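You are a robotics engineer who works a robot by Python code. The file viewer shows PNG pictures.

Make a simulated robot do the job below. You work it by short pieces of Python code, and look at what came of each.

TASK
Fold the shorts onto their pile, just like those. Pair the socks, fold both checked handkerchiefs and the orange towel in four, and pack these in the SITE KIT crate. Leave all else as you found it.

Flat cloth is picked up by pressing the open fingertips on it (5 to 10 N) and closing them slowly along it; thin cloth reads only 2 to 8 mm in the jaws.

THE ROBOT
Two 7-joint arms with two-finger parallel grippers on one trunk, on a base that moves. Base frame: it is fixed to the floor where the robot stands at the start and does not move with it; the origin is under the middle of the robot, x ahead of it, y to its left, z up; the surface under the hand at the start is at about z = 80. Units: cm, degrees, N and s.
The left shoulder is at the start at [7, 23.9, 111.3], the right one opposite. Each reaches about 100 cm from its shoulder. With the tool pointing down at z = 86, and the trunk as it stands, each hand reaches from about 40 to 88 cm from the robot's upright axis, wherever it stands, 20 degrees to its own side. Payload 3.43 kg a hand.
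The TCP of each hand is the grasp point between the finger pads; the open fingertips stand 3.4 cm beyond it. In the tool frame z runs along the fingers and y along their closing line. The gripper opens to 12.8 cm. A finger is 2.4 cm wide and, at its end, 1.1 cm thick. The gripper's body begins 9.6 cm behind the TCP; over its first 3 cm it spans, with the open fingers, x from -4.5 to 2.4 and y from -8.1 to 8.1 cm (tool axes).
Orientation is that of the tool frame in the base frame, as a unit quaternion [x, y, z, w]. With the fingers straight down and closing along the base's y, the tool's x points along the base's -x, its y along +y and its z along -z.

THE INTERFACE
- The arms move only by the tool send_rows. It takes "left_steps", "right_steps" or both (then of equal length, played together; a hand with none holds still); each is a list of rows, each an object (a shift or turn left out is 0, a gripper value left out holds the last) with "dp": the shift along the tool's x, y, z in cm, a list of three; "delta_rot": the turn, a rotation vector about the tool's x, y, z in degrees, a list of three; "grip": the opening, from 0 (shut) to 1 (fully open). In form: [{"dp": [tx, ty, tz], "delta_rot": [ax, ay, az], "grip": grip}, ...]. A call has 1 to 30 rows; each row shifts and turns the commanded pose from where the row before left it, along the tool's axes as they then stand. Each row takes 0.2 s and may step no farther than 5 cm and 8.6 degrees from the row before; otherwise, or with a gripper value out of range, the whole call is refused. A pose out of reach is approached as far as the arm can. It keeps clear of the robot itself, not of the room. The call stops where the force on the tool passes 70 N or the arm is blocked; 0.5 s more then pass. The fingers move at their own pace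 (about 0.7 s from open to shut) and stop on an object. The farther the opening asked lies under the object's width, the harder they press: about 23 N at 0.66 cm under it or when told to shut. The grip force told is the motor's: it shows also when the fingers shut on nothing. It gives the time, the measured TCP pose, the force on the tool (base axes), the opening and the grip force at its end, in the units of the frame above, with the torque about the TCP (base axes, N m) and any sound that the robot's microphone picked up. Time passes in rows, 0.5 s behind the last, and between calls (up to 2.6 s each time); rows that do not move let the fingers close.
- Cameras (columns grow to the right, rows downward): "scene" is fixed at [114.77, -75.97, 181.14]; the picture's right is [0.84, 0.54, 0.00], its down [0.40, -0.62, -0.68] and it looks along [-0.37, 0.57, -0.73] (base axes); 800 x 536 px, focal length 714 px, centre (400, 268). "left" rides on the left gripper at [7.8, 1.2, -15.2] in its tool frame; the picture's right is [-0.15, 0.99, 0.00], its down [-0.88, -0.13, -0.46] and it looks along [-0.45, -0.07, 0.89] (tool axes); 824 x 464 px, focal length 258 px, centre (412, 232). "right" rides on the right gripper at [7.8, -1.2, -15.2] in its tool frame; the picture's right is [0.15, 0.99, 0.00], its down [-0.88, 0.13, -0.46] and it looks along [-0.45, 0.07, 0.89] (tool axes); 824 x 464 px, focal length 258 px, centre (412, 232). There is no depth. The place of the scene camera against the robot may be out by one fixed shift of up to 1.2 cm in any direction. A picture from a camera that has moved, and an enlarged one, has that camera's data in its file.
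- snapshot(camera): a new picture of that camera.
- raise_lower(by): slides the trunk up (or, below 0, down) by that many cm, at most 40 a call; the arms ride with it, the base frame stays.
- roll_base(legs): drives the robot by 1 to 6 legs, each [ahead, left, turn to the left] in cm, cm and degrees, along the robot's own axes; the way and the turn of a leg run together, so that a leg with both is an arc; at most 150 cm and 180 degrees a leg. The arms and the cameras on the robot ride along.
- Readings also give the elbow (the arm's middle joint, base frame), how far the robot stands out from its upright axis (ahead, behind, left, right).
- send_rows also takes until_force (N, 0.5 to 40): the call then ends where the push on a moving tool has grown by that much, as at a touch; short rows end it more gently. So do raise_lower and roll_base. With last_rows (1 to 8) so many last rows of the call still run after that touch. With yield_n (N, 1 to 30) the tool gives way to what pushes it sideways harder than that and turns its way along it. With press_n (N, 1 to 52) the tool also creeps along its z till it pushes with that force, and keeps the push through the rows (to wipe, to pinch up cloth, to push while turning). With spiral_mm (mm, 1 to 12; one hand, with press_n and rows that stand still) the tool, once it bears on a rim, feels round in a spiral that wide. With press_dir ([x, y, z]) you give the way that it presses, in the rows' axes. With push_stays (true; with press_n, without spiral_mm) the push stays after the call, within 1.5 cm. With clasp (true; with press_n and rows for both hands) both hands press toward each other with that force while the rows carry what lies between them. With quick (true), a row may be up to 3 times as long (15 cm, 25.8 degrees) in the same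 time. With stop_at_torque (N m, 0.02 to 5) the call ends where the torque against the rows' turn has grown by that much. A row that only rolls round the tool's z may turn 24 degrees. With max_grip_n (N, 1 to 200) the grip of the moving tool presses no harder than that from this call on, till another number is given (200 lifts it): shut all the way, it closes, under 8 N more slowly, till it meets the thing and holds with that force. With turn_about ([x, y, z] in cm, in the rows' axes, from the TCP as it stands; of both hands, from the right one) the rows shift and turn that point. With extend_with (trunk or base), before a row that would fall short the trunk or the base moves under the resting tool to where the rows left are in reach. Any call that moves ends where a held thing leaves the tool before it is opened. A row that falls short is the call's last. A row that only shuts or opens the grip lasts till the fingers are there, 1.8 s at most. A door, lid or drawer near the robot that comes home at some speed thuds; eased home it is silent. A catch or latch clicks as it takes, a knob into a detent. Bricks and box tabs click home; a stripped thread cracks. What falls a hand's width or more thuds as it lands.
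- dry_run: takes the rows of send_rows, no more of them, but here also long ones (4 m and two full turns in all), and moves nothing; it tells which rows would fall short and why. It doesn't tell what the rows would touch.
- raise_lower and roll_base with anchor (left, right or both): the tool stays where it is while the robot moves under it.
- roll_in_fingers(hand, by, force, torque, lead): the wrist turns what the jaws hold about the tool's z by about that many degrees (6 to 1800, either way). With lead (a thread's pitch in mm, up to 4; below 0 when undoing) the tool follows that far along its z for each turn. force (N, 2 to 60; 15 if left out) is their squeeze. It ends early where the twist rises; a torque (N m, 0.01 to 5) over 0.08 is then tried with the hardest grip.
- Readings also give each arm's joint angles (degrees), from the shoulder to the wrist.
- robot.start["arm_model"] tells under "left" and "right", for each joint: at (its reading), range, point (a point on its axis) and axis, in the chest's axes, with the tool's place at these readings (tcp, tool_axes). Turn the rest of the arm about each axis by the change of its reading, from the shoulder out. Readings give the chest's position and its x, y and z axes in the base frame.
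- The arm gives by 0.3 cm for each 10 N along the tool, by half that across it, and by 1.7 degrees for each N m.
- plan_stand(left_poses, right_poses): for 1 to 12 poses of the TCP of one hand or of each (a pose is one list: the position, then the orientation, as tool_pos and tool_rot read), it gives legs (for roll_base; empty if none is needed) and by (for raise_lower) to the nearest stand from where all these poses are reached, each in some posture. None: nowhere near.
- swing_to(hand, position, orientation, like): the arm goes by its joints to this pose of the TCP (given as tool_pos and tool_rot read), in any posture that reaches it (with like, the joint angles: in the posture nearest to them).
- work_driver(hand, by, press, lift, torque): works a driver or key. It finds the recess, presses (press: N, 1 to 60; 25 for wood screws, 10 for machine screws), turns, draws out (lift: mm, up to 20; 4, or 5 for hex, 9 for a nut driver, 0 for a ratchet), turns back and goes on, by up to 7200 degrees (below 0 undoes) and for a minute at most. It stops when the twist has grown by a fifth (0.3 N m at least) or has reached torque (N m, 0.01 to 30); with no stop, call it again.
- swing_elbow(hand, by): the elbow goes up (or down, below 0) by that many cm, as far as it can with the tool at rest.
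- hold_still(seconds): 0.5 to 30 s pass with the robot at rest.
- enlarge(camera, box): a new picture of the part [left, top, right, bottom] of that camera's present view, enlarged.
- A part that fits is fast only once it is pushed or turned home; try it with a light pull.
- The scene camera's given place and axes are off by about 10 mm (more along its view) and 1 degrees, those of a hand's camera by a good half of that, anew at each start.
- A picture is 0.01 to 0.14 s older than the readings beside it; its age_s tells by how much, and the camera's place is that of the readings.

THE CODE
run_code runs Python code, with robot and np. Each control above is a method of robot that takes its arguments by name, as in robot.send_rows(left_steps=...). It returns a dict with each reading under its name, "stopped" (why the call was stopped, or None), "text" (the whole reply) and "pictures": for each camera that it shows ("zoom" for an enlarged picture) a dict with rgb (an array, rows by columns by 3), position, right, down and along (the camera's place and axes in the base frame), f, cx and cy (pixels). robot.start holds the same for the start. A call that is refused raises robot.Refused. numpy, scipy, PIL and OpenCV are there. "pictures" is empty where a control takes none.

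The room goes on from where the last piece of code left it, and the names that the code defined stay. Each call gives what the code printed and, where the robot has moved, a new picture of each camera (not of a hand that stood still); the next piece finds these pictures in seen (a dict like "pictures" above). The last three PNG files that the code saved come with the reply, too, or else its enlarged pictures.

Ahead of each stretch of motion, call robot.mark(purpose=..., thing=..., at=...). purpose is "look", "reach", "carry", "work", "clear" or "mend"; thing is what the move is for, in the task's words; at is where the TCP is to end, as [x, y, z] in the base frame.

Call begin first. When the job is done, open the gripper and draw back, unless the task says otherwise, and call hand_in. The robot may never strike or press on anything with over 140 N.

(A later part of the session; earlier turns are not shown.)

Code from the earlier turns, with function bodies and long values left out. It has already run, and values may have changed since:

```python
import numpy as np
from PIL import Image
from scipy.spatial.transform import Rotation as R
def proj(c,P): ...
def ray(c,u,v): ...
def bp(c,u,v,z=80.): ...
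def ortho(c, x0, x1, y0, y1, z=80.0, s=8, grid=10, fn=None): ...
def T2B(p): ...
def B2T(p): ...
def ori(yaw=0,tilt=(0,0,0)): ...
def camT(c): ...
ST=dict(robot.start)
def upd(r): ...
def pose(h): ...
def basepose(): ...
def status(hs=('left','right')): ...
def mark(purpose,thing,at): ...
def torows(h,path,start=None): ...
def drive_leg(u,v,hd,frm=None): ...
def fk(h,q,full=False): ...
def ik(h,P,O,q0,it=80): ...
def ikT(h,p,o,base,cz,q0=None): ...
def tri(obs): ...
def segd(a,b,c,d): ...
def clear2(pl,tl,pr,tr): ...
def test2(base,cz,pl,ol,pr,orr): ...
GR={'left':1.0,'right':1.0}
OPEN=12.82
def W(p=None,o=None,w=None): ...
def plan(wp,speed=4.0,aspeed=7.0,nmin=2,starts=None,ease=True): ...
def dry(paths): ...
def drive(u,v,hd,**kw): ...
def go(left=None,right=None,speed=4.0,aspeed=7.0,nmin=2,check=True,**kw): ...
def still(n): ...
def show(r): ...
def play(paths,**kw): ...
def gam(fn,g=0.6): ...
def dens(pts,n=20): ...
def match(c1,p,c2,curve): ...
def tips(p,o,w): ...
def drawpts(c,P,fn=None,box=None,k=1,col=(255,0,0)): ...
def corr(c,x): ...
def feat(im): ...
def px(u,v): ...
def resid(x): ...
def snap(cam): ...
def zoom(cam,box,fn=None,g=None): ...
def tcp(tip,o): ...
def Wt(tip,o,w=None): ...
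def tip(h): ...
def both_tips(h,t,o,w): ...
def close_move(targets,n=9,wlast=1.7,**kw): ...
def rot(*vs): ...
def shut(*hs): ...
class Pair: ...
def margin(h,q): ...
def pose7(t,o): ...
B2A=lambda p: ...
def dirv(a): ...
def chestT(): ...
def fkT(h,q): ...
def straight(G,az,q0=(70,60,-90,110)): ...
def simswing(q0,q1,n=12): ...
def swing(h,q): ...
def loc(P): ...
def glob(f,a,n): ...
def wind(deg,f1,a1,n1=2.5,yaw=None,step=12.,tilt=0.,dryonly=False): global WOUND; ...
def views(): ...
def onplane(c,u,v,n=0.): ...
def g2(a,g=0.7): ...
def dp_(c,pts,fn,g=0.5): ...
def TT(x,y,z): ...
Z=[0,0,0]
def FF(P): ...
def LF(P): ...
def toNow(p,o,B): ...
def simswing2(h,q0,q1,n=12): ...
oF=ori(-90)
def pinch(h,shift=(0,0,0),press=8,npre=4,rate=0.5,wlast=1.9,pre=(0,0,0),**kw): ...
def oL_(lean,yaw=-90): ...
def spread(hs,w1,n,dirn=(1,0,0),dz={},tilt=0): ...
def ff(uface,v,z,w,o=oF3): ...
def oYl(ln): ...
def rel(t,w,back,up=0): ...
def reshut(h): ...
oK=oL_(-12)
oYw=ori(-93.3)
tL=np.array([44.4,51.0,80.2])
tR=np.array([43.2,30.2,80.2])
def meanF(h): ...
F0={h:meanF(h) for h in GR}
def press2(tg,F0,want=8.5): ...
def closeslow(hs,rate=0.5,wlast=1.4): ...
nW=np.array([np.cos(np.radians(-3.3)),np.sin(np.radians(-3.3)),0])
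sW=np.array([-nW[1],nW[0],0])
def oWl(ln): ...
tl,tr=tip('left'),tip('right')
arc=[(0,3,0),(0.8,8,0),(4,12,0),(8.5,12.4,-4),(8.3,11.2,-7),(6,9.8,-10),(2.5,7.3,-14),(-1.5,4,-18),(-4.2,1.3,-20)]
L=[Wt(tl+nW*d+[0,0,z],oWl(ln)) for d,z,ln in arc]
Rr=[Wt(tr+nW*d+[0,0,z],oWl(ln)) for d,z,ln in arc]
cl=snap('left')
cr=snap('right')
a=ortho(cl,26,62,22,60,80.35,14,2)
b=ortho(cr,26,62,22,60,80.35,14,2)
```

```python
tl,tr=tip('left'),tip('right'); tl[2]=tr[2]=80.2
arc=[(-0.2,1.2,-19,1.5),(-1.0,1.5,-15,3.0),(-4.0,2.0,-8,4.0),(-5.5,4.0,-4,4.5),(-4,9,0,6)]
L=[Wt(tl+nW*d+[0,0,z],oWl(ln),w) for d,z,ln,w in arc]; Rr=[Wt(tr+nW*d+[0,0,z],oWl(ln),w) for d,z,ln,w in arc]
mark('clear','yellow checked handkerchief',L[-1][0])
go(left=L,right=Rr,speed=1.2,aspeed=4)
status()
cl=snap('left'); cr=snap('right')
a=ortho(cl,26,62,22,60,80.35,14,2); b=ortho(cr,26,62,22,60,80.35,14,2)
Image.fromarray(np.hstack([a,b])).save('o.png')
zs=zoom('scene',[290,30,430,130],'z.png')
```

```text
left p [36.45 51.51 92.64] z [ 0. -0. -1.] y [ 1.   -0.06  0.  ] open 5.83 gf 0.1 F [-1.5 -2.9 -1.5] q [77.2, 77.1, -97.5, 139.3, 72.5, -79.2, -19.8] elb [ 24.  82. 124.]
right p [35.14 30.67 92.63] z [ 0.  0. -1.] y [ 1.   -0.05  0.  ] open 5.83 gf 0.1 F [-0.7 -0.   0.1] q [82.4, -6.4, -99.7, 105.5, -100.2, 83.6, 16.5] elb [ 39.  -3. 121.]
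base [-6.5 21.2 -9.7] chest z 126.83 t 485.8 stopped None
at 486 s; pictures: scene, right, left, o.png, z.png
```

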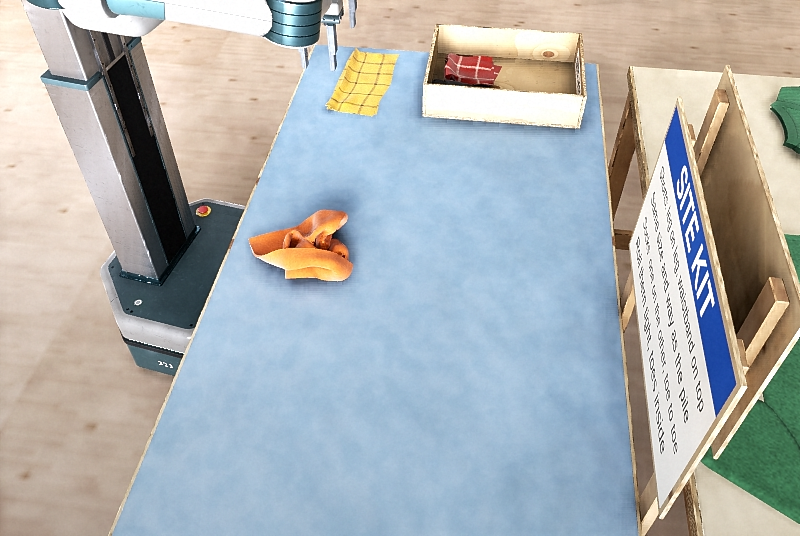

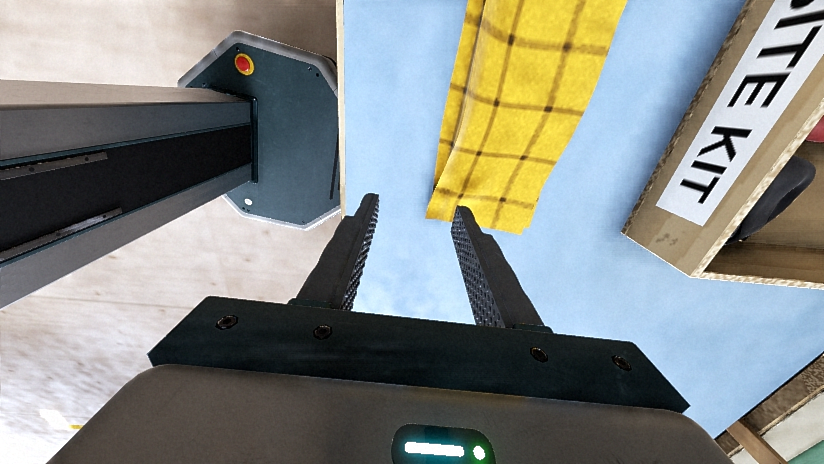

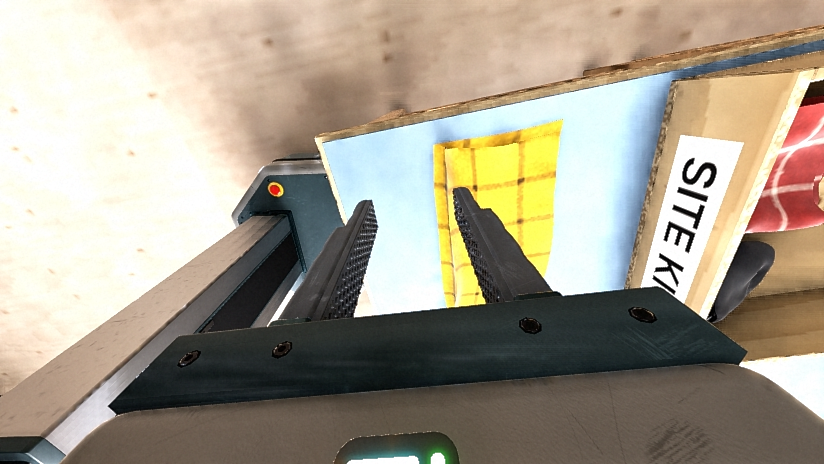

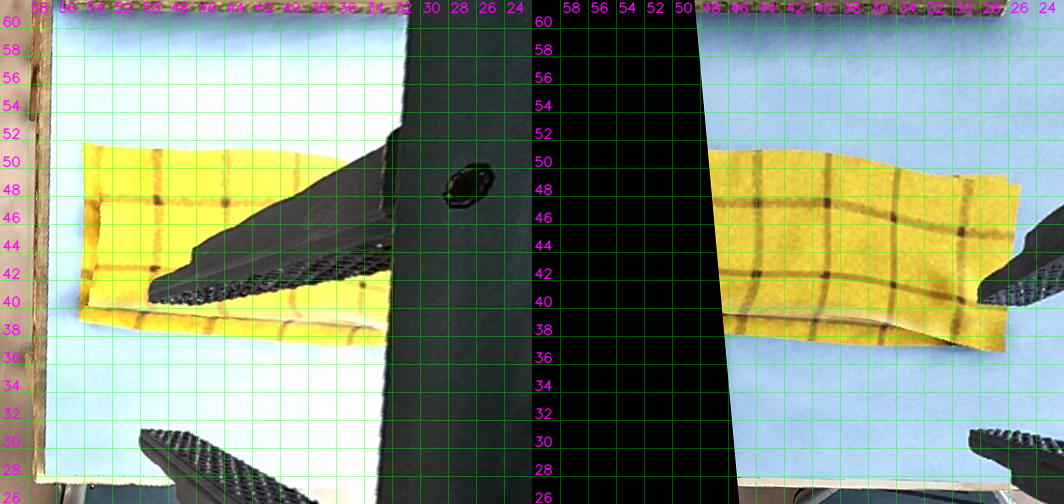

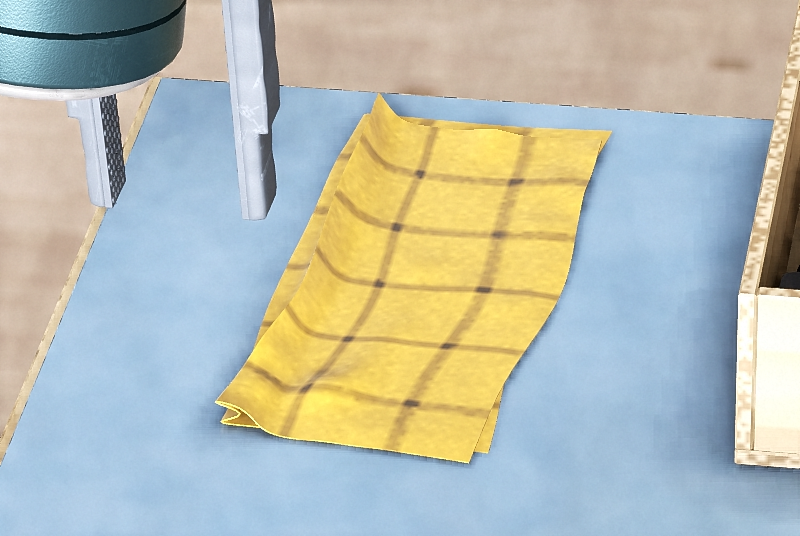

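```python
oM=ori(-184.7)
mark('reach','yellow checked handkerchief',[44.8,40.6,83.6])
go(left=[Wt([40,48,90],ori(-120),7.5),Wt([44.5,41.5,86],ori(-178),9),Wt([44.8,40.6,81.3],oM,9)],
   right=[W([36,15,95],oF,7),W([36,-4,97],oF,7),W([36,-12,97],oF,7)],speed=3.5)
status()
F0={h:meanF(h) for h in GR}
cl=snap('left')
a=ortho(cl,32,58,22,60,80.35,22,2)
Image.fromarray(a).save('o.png')
```

```text
left p [44.84 40.63 84.63] z [ 0.    0.01 -1.  ] y [-0.08 -1.   -0.01] open 8.86 gf 0.0 F [0.3 0.1 0.3] q [76.7, 54.0, -105.3, 121.5, 68.3, -72.7, -102.9] elb [ 37.  72. 120.]
right p [ 36.01 -11.94  97.15] z [ 0. -0. -1.] y [1. 0. 0.] open 7.06 gf 0.1 F [-0.6  0.4  0.2] q [91.3, 54.0, -102.5, 128.1, -96.8, 80.4, -25.1] elb [ 19. -41. 127.]
base [-6.5 21.2 -9.7] chest z 126.89 t 490.7 stopped None
at 491 s; pictures: scene, right, left, o.png
```

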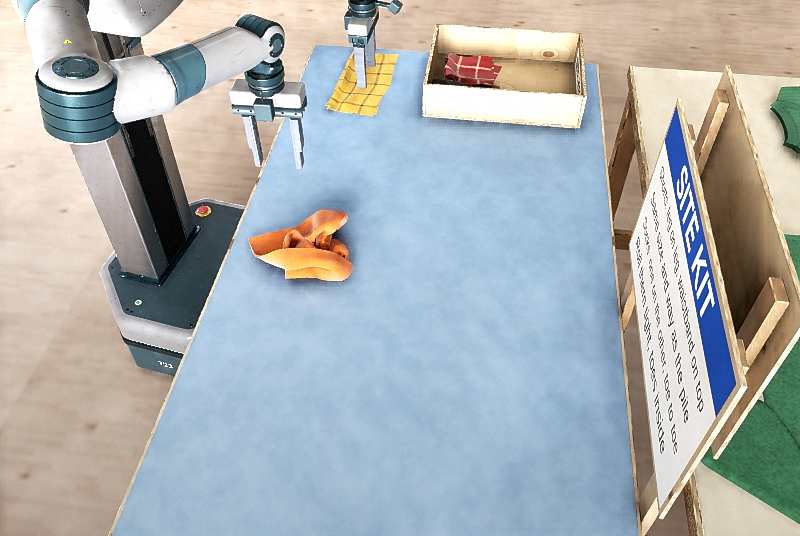

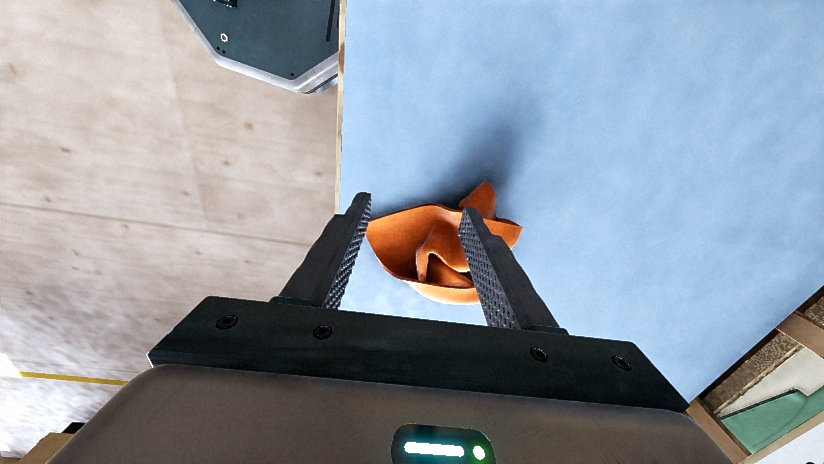

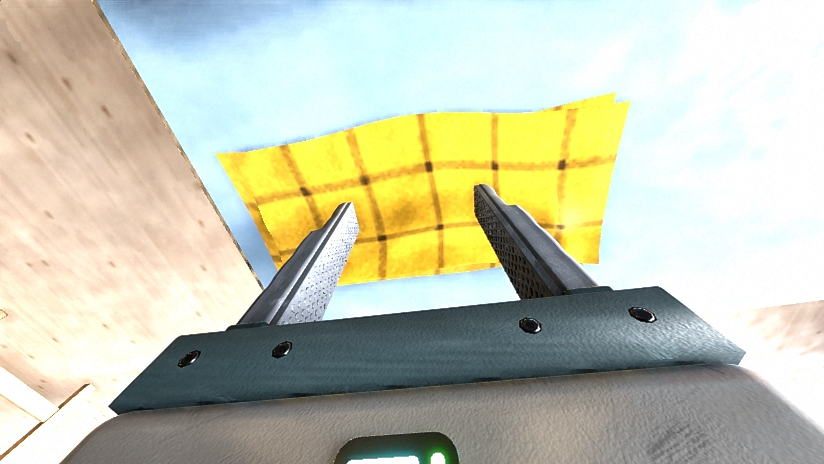

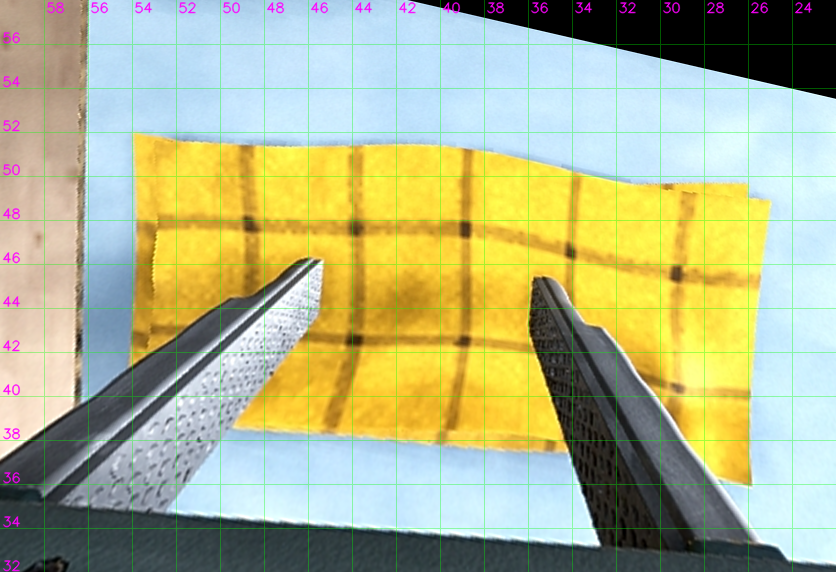

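```python
pinch('left',pre=(0,-0.8,-0.5),press=10,rate=0.5,npre=5,wlast=1.4)
status(['left'])
cl=snap('left')
a=ortho(cl,32,58,22,60,80.35,22,2)
Image.fromarray(a).save('o.png')
zs=zoom('scene',[300,30,420,125],'z.png')
```

```text
NOTE ['stopped in row 21 (left hand): the held thing left the tool; the commanded pose is now the measured one']
STOPPED stopped in row 21 (left hand): the held thing left the tool; the commanded pose is now the measured one
left p [44.85 39.76 83.57] z [ 0. -0. -1.] y [-0.08 -1.    0.  ] open 1.08 gf 21.7 F [ 0.8 -0.2  2. ] q [75.4, 52.7, -105.1, 120.3, 67.7, -72.0, -102.5] elb [ 37.  71. 119.]
base [-6.5 21.2 -9.7] chest z 126.89 t 499.1 stopped None
at 499 s; pictures: scene, left, o.png, z.png
```

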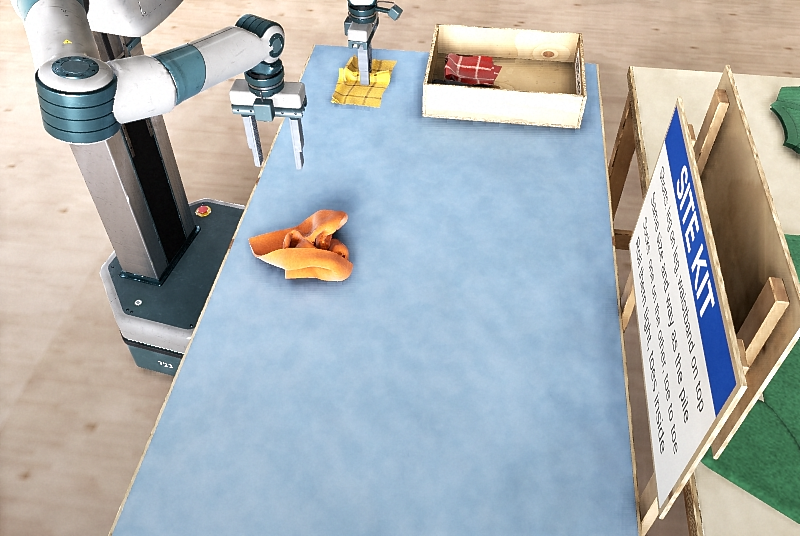

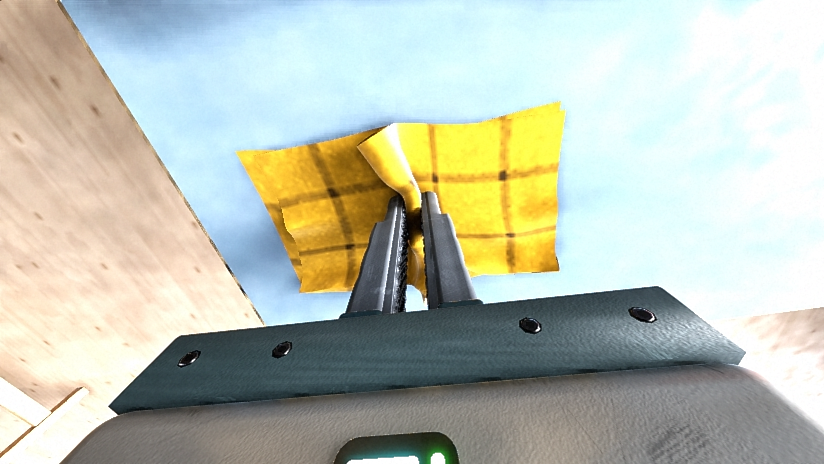

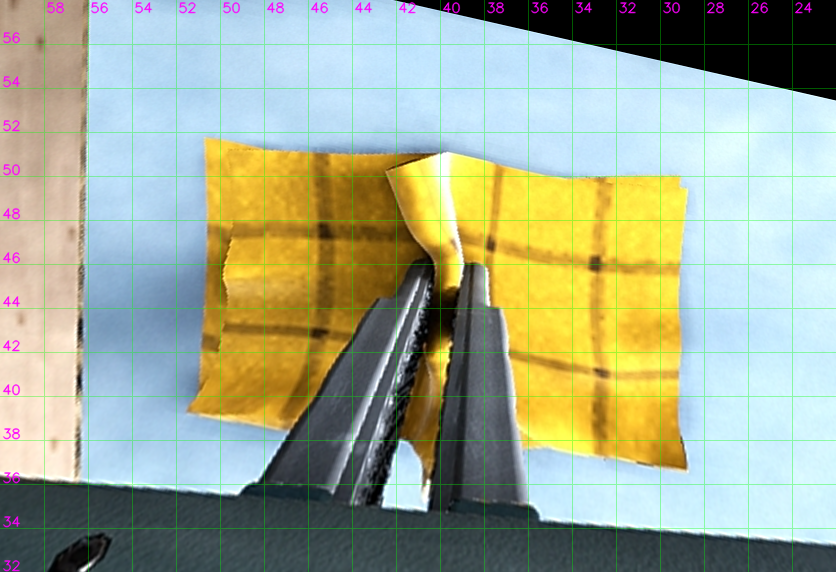

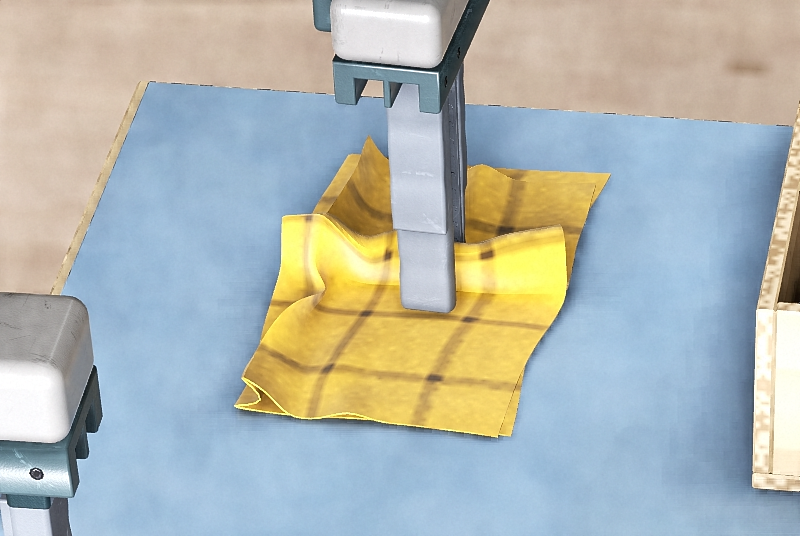

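```python
mark('carry','yellow checked handkerchief',[67.3,45.6,87])
go(left=[Wt([44.85,39.8,84],oM),Wt([44.9,39.9,93],oM),Wt([50,41,102],ori(-170)),Wt([64,43.5,104.5],ori(-125,(0,-4,0))),Wt([78,45.4,103.5],ori(-95,(0,-10,0))),Wt([83.3,45.6,97.5],oK)],speed=2.4)
status(['left'])
zs=zoom('scene',[430,0,590,110],'z.png')
zl=zoom('left',[200,20,640,330],'zl.png')
```

```text
left p [ 82.64  45.64 100.86] z [ 0.21  0.   -0.98] y [0.98 0.   0.21] open 1.01 gf 20.2 F [-0.9 -2.2 -0.9] q [88.8, 32.7, -92.5, 49.0, 85.6, -75.7, -63.2] elb [ 45.  57. 126.]
base [-6.5 21.2 -9.7] chest z 126.98 t 505.2 stopped None
at 506 s; pictures: scene, left, z.png, zl.png
```

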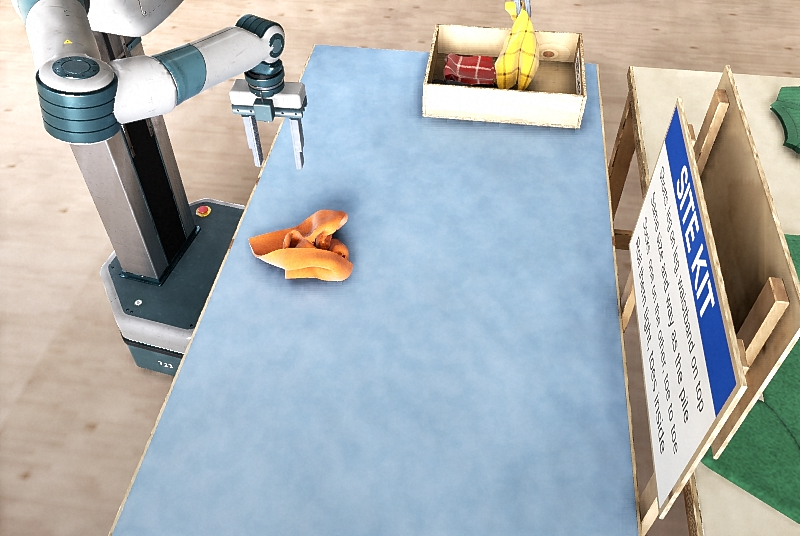

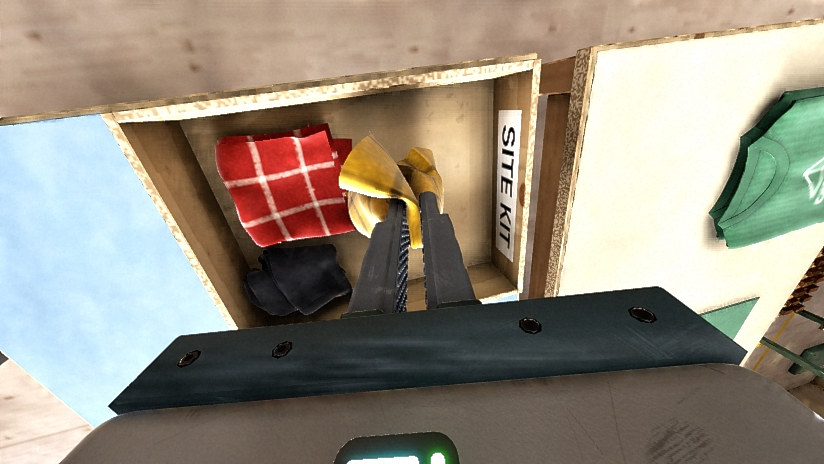

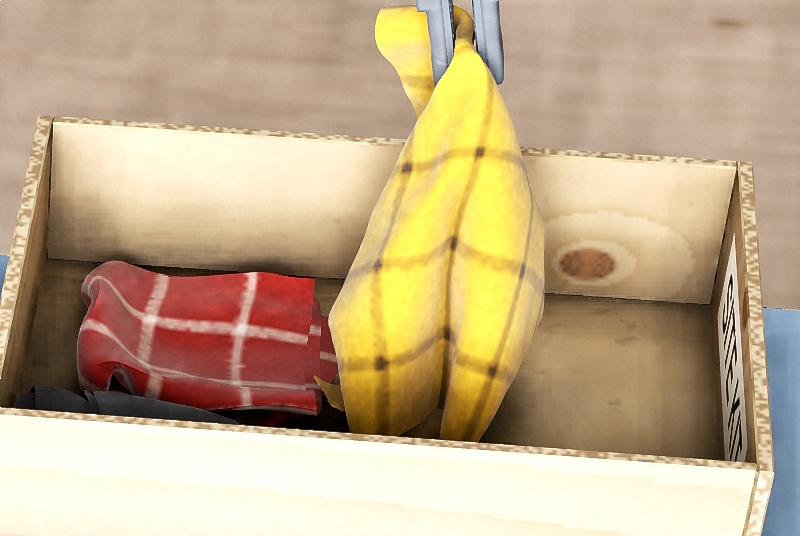

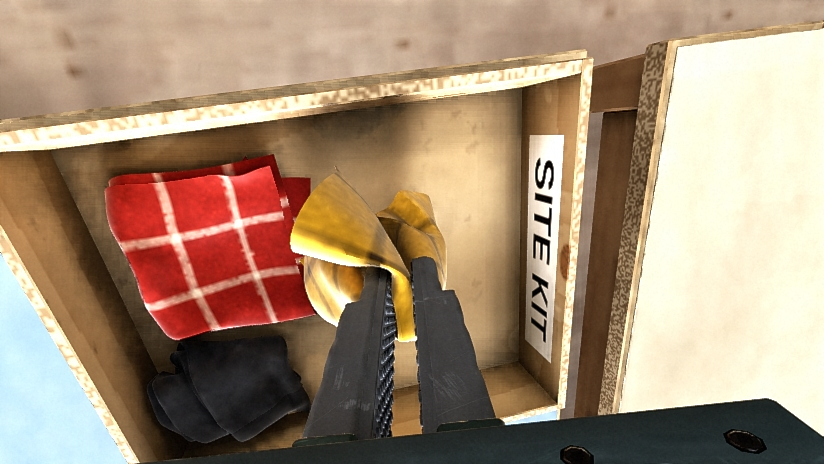

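```python
zs=zoom('scene',[465,0,575,100],'z.png',1.4)
zl=zoom('left',[310,110,490,270],'zl.png',1.2)
```

```text
at 506 s; pictures: z.png, zl.png
```

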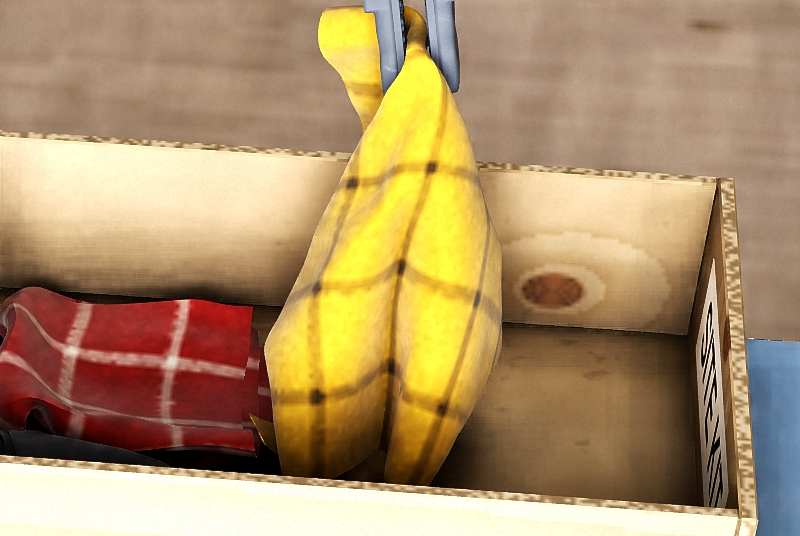

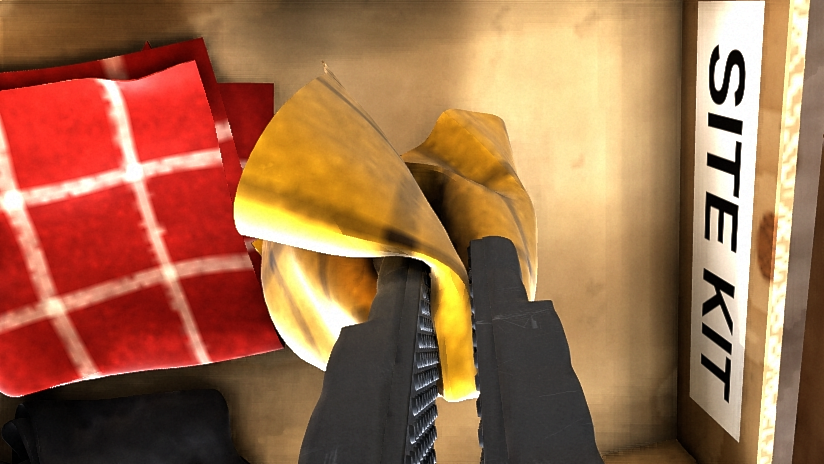

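```python
mark('mend','yellow checked handkerchief',[50,12,115])
go(left=[Wt([82,45.6,107],oK),Wt([78,44,116],oK),Wt([64,28,116.5],ori(-130)),Wt([52,10,110],ori(-180))],speed=2.6)
status(['left'])
robot.hold_still(seconds=0.8)
zs=zoom('scene',[300,10,450,170],'z.png',1.2)
zl=zoom('left',[290,80,530,300],'zl.png',1.3)
cs=snap('scene'); Image.fromarray(cs['rgb']).save('s.png')
```

```text
left p [ 51.87  10.07 113.55] z [-0.   -0.01 -1.  ] y [-0.   -1.    0.01] open 1.04 gf 21.4 F [ 0.  -0.1 -0.9] q [99.4, 14.1, -86.9, 91.9, 99.3, -94.6, -91.9] elb [ 47.  44. 134.]
base [-6.5 21.2 -9.7] chest z 126.83 t 512.4 stopped None
at 514 s; pictures: scene, left, z.png, zl.png, s.png
```

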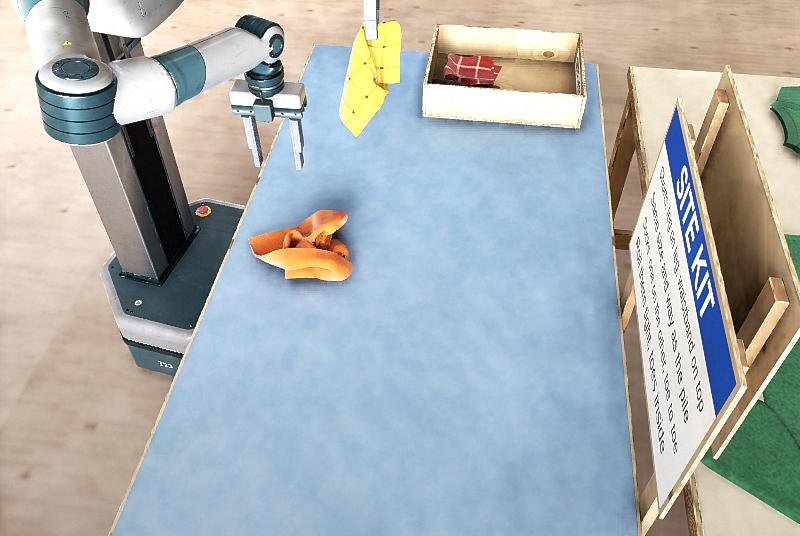

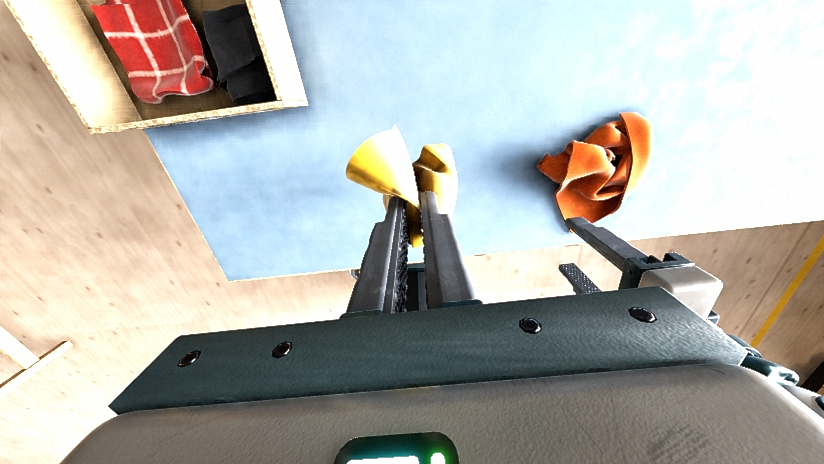

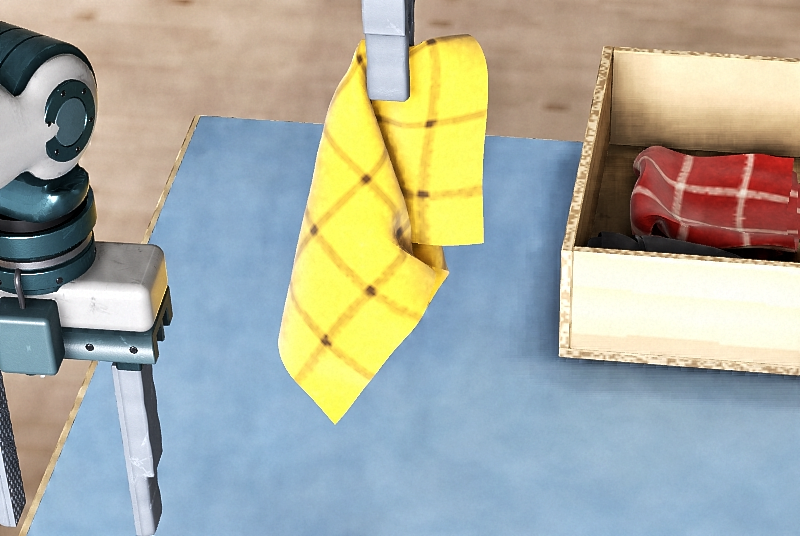

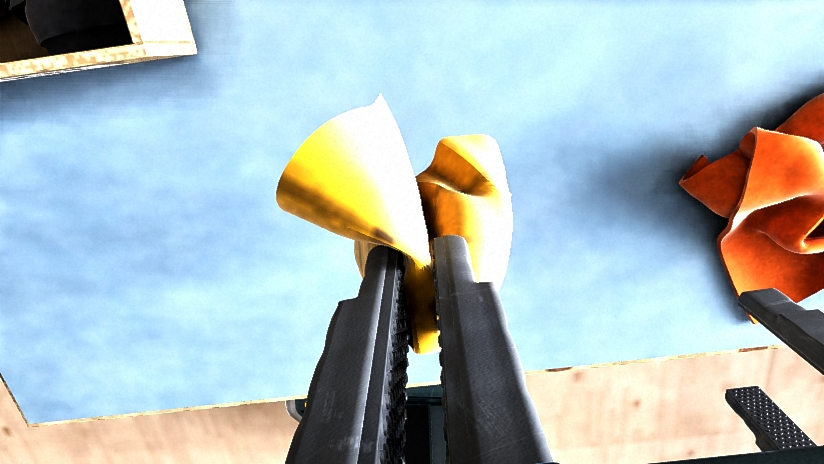

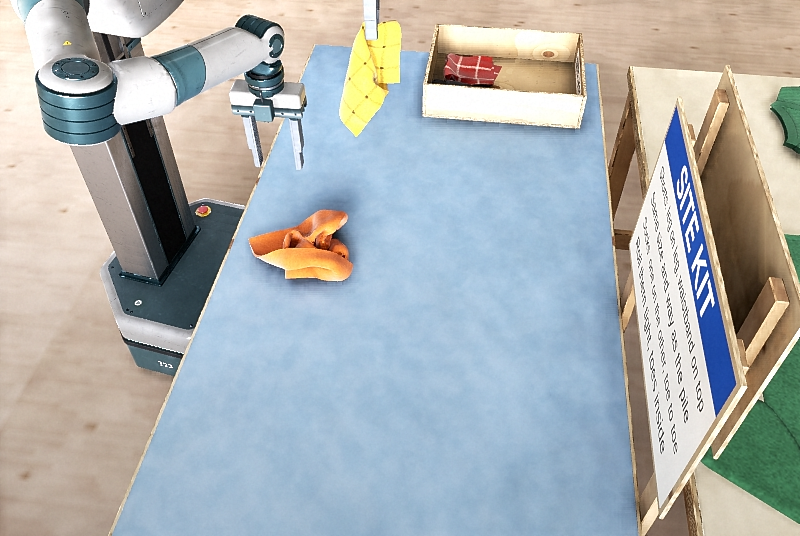

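```python
B=basepose(); cz=ST['chest_position'][2] if 'chest_position' in ST else 126.9
def aim(az,pitch,roll=0):
    "tool z toward azimuth az, pitch below horizontal; camera (+x) on the upper side"
    a,p=np.radians([az,pitch]); z=np.array([np.cos(a)*np.cos(p),np.sin(a)*np.cos(p),-np.sin(p)]); x=np.array([np.cos(a)*np.sin(p),np.sin(a)*np.sin(p),np.cos(p)])
    return R.from_matrix(np.column_stack([x,np.cross(z,x),z]))*R.from_rotvec([0,0,np.radians(roll)])
print(np.degrees((aim(90,90).inv()*oF).magnitude()))
for P,yaw in [((48,2,113),-250),((45,0,113),-260),((52,5,113),-240),((60,15,113),45),((58,12,113),60)]:
    az=yaw+180; C=np.array(P)+7.5*np.array([np.cos(np.radians(az)),np.sin(np.radians(az)),0])-[0,0,9.5]
    q0=np.array(ST['left_joint angles']); q0[6]=-150 if yaw<0 else 140
    ql,el,Pl=ikT('left',tcp(P,ori(yaw)),ori(yaw),B,cz,q0)
    for pit in (15,35):
        o=aim(az+180,pit); qr,er,Pr=ikT('right',tcp(C,o),o,B,cz)
        print(P,yaw,np.round(ql),round(el,1),'|',pit,np.round(qr),round(er,1))
```

```text
1.3197098228531466e-14
(48, 2, 113) -250 [ 101.    3.  -85.   83.  101.  -96. -159.] 0.0 | 15 [  73.   37.  -83.   56.  -26.   97. -102.] 0.0
(48, 2, 113) -250 [ 101.    3.  -85.   83.  101.  -96. -159.] 0.0 | 35 [ 81.  40. -86.  70. -41.  88. -93.] 0.0
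(45, 0, 113) -260 [ 101.    0.  -85.   85.  101.  -96. -165.] 0.0 | 15 [ 70.  51. -83.  76. -24.  82. -99.] 0.0
(45, 0, 113) -260 [ 101.    0.  -85.   85.  101.  -96. -165.] 0.0 | 35 [ 80.  53. -86.  87. -41.  76. -86.] 0.0
(52, 5, 113) -240 [ 101.    6.  -86.   80.  100.  -97. -155.] 0.0 | 15 [  84.   16. -121.   27.    0.  112. -120.] 1.3
(52, 5, 113) -240 [ 101.    6.  -86.   80.  100.  -97. -155.] 0.0 | 35 [  82.   23.  -86.   45.  -43.  103. -104.] 0.0
(60, 15, 113) 45 [100.  16. -87.  77.  98. -98. 116.] 0.0 | 15 [  50.   46.  -67.  121. -148.   26.   32.] 0.0
(60, 15, 113) 45 [100.  16. -87.  77.  98. -98. 116.] 0.0 | 35 [  75.   44.  -84.  121. -129.   42.   34.] 0.0
(58, 12, 113) 60 [101.  13. -87.  78.  99. -97. 135.] 0.0 | 15 [ 60.  52. -76. 109. -62.  18. -50.] 0.0
(58, 12, 113) 60 [101.  13. -87.  78.  99. -97. 135.] 0.0 | 35 [ 78.  49. -87. 112. -88.  33. -13.] 0.0
at 514 s; pictures: none, as the robot has not moved
```

```python
oA=aim(105,22); zA=oA.apply([0,0,1])
C=np.array([47.9,-6.2,103.5])
mark('mend','yellow checked handkerchief',tcp(C,oA))
go(left=[Wt([49,5.5,111.5],ori(-218)),Wt([46,1,113],ori(-255))],right=[W([42,-19,103],aim(97,55),5),Wt(C-zA*9,oA,4)],speed=3.0,aspeed=6)
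robot.hold_still(seconds=1.0)
status()
cs=snap('scene'); cr=snap('right'); cl=snap('left')
zs=zoom('scene',[270,20,420,190],'z.png',1.2)
zr=zoom('right',[270,0,570,330],'zr.png',1.0)
zl=zoom('left',[290,80,530,300],'zl.png',1.3)
```

```text
left p [ 46.01   0.95 116.39] z [ 0.    0.01 -1.  ] y [-0.97 -0.26 -0.  ] open 1.04 gf 20.8 F [-0.2 -1.6 -1.7] q [99.8, 1.6, -82.0, 87.0, 99.2, -98.9, -158.2] elb [ 46.  34. 135.]
right p [ 50.86 -17.31 108.11] z [-0.24  0.9  -0.37] y [0.97 0.26 0.  ] open 4.03 gf 0.0 F [-2.4 -0.2 -1.6] q [78.5, 47.0, -83.6, 61.2, -29.2, 97.5, -99.5] elb [ 22. -37. 121.]
base [-6.5 21.2 -9.7] chest z 126.86 t 517.5 stopped None
at 519 s; pictures: scene, right, left, z.png, zr.png, zl.png
```

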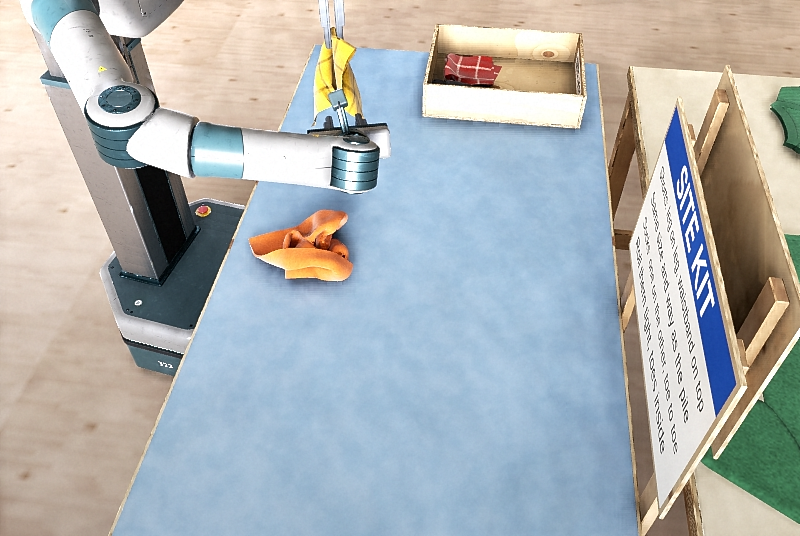

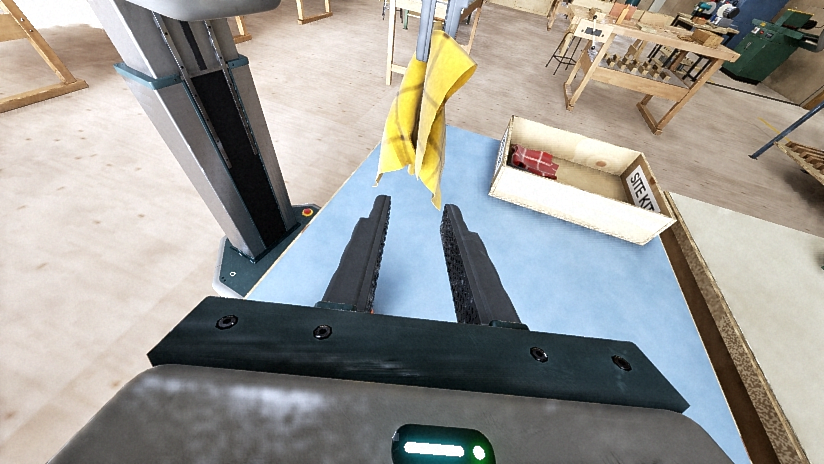

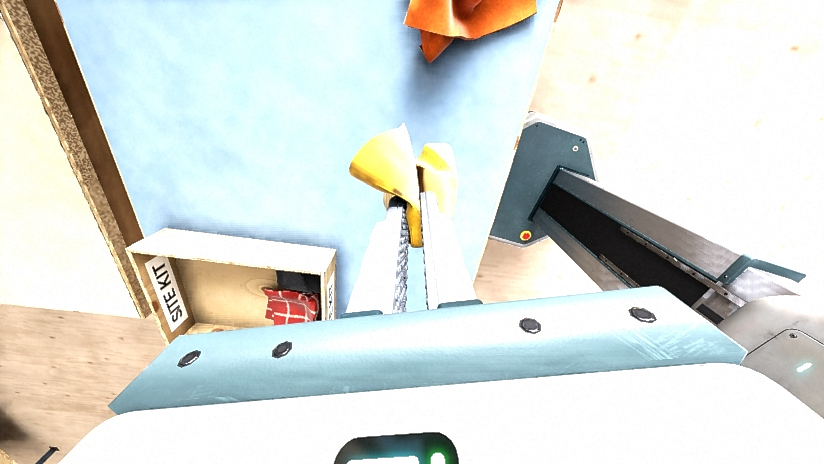

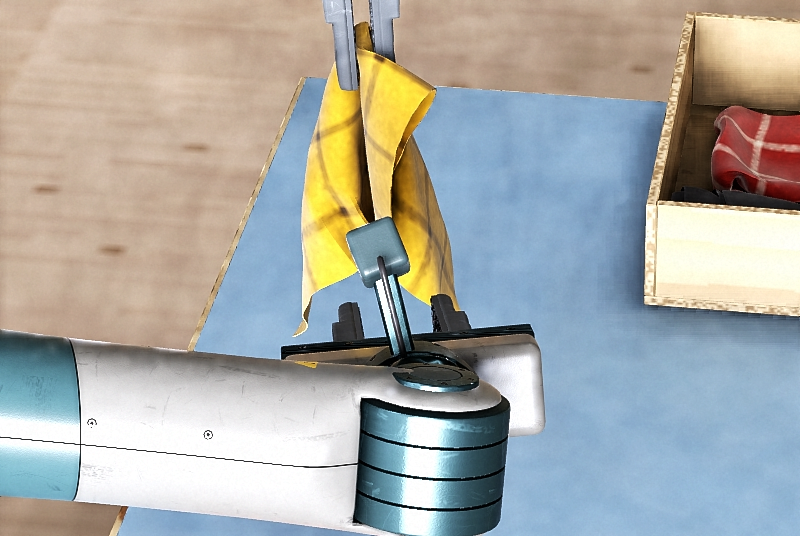

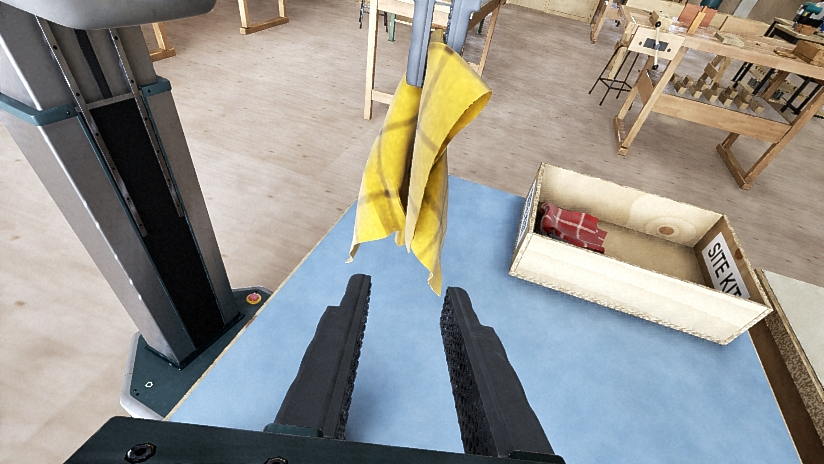

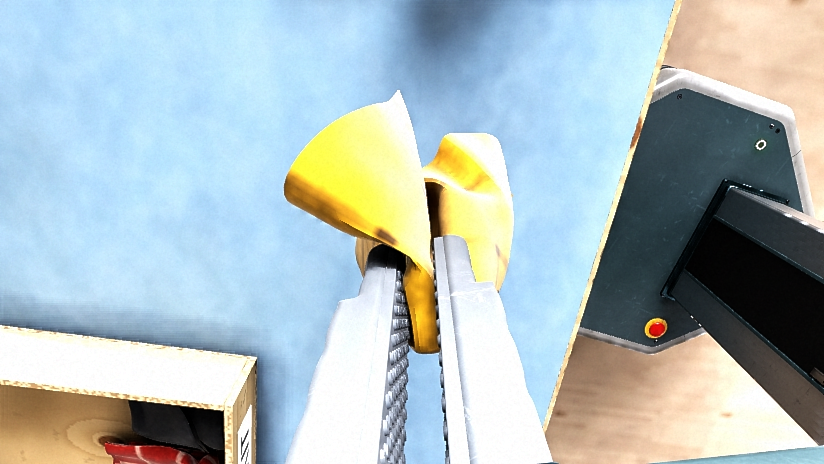

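```python
zr=zoom('right',[365,100,475,215],'zr.png',1.2)
zr2=zoom('right',[375,20,495,140],'zr2.png',1.2)
zs=zoom('scene',[305,25,370,110],'z.png',1.3)
```

```text
at 519 s; pictures: zr.png, zr2.png, z.png
```

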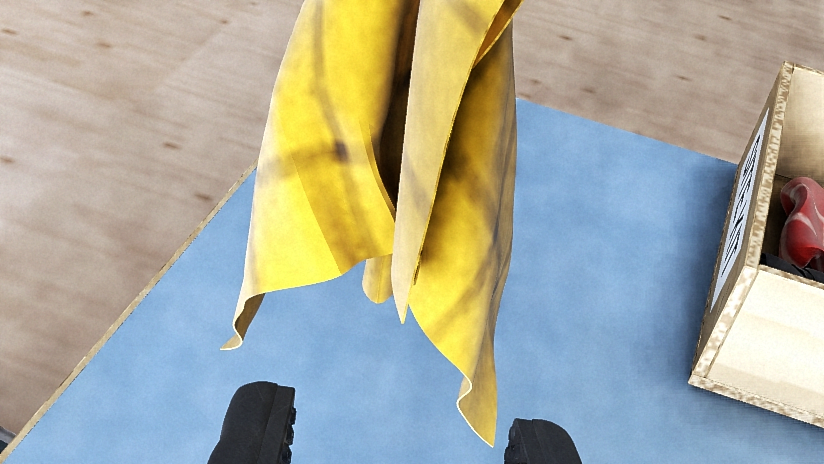

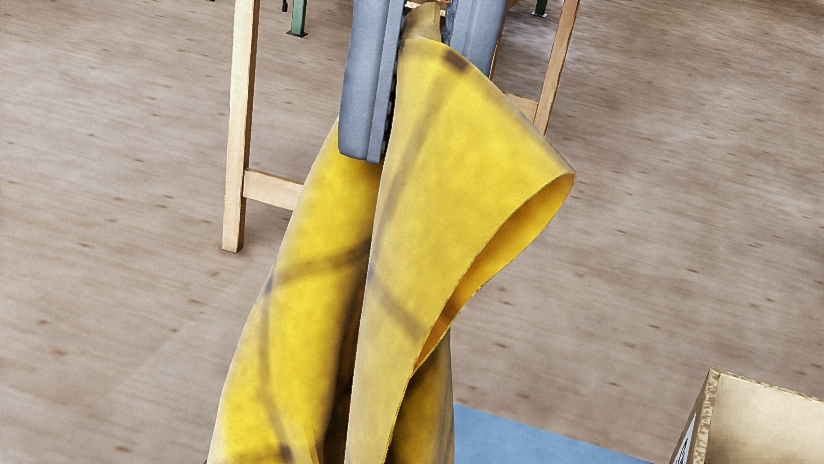

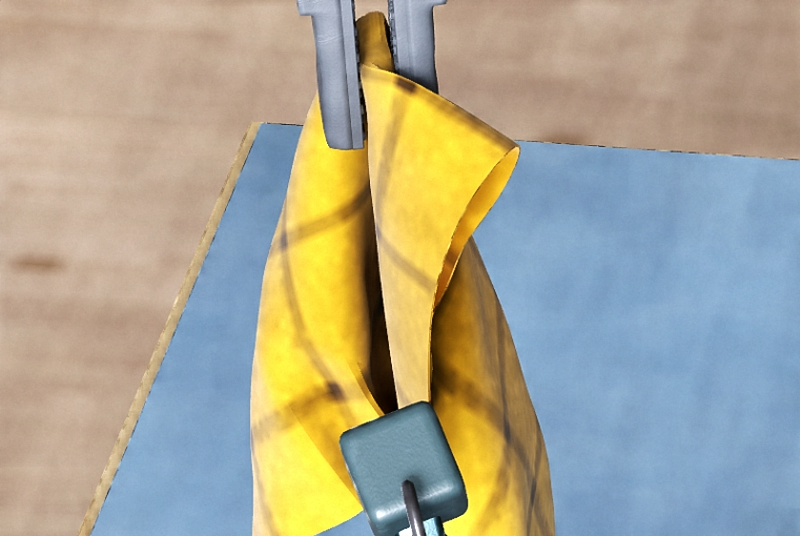

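```python
zr_a=zr
oA=aim(103,0); zA=oA.apply([0,0,1])
go(left=[Wt([46,1,121.5],ori(-255))],right=[Wt([52,-10.5,100.5],oA,4)],speed=2.0,aspeed=5)
robot.hold_still(seconds=0.6)
status()
zs=zoom('scene',[290,20,390,130],'z.png',1.3)
zr=zoom('right',[310,0,510,210],'zr.png',1.1)
```

```text
left p [ 45.98   1.06 124.87] z [ 0. -0. -1.] y [-0.97 -0.26 -0.  ] open 1.04 gf 20.8 F [-0.5 -1.5 -1.1] q [106.2, 0.5, -77.6, 81.6, 104.4, -104.1, -160.8] elb [ 45.  34. 140.]
right p [ 52.77 -13.73 100.54] z [-0.22  0.98  0.  ] y [ 0.98  0.22 -0.  ] open 4.03 gf 0.1 F [-2.9 -0.2 -2.1] q [64.6, 35.2, -78.2, 41.0, -16.8, 106.2, -108.6] elb [ 26. -31. 112.]
base [-6.5 21.2 -9.7] chest z 126.95 t 520.3 stopped None
at 521 s; pictures: scene, right, left, z.png, zr.png
```

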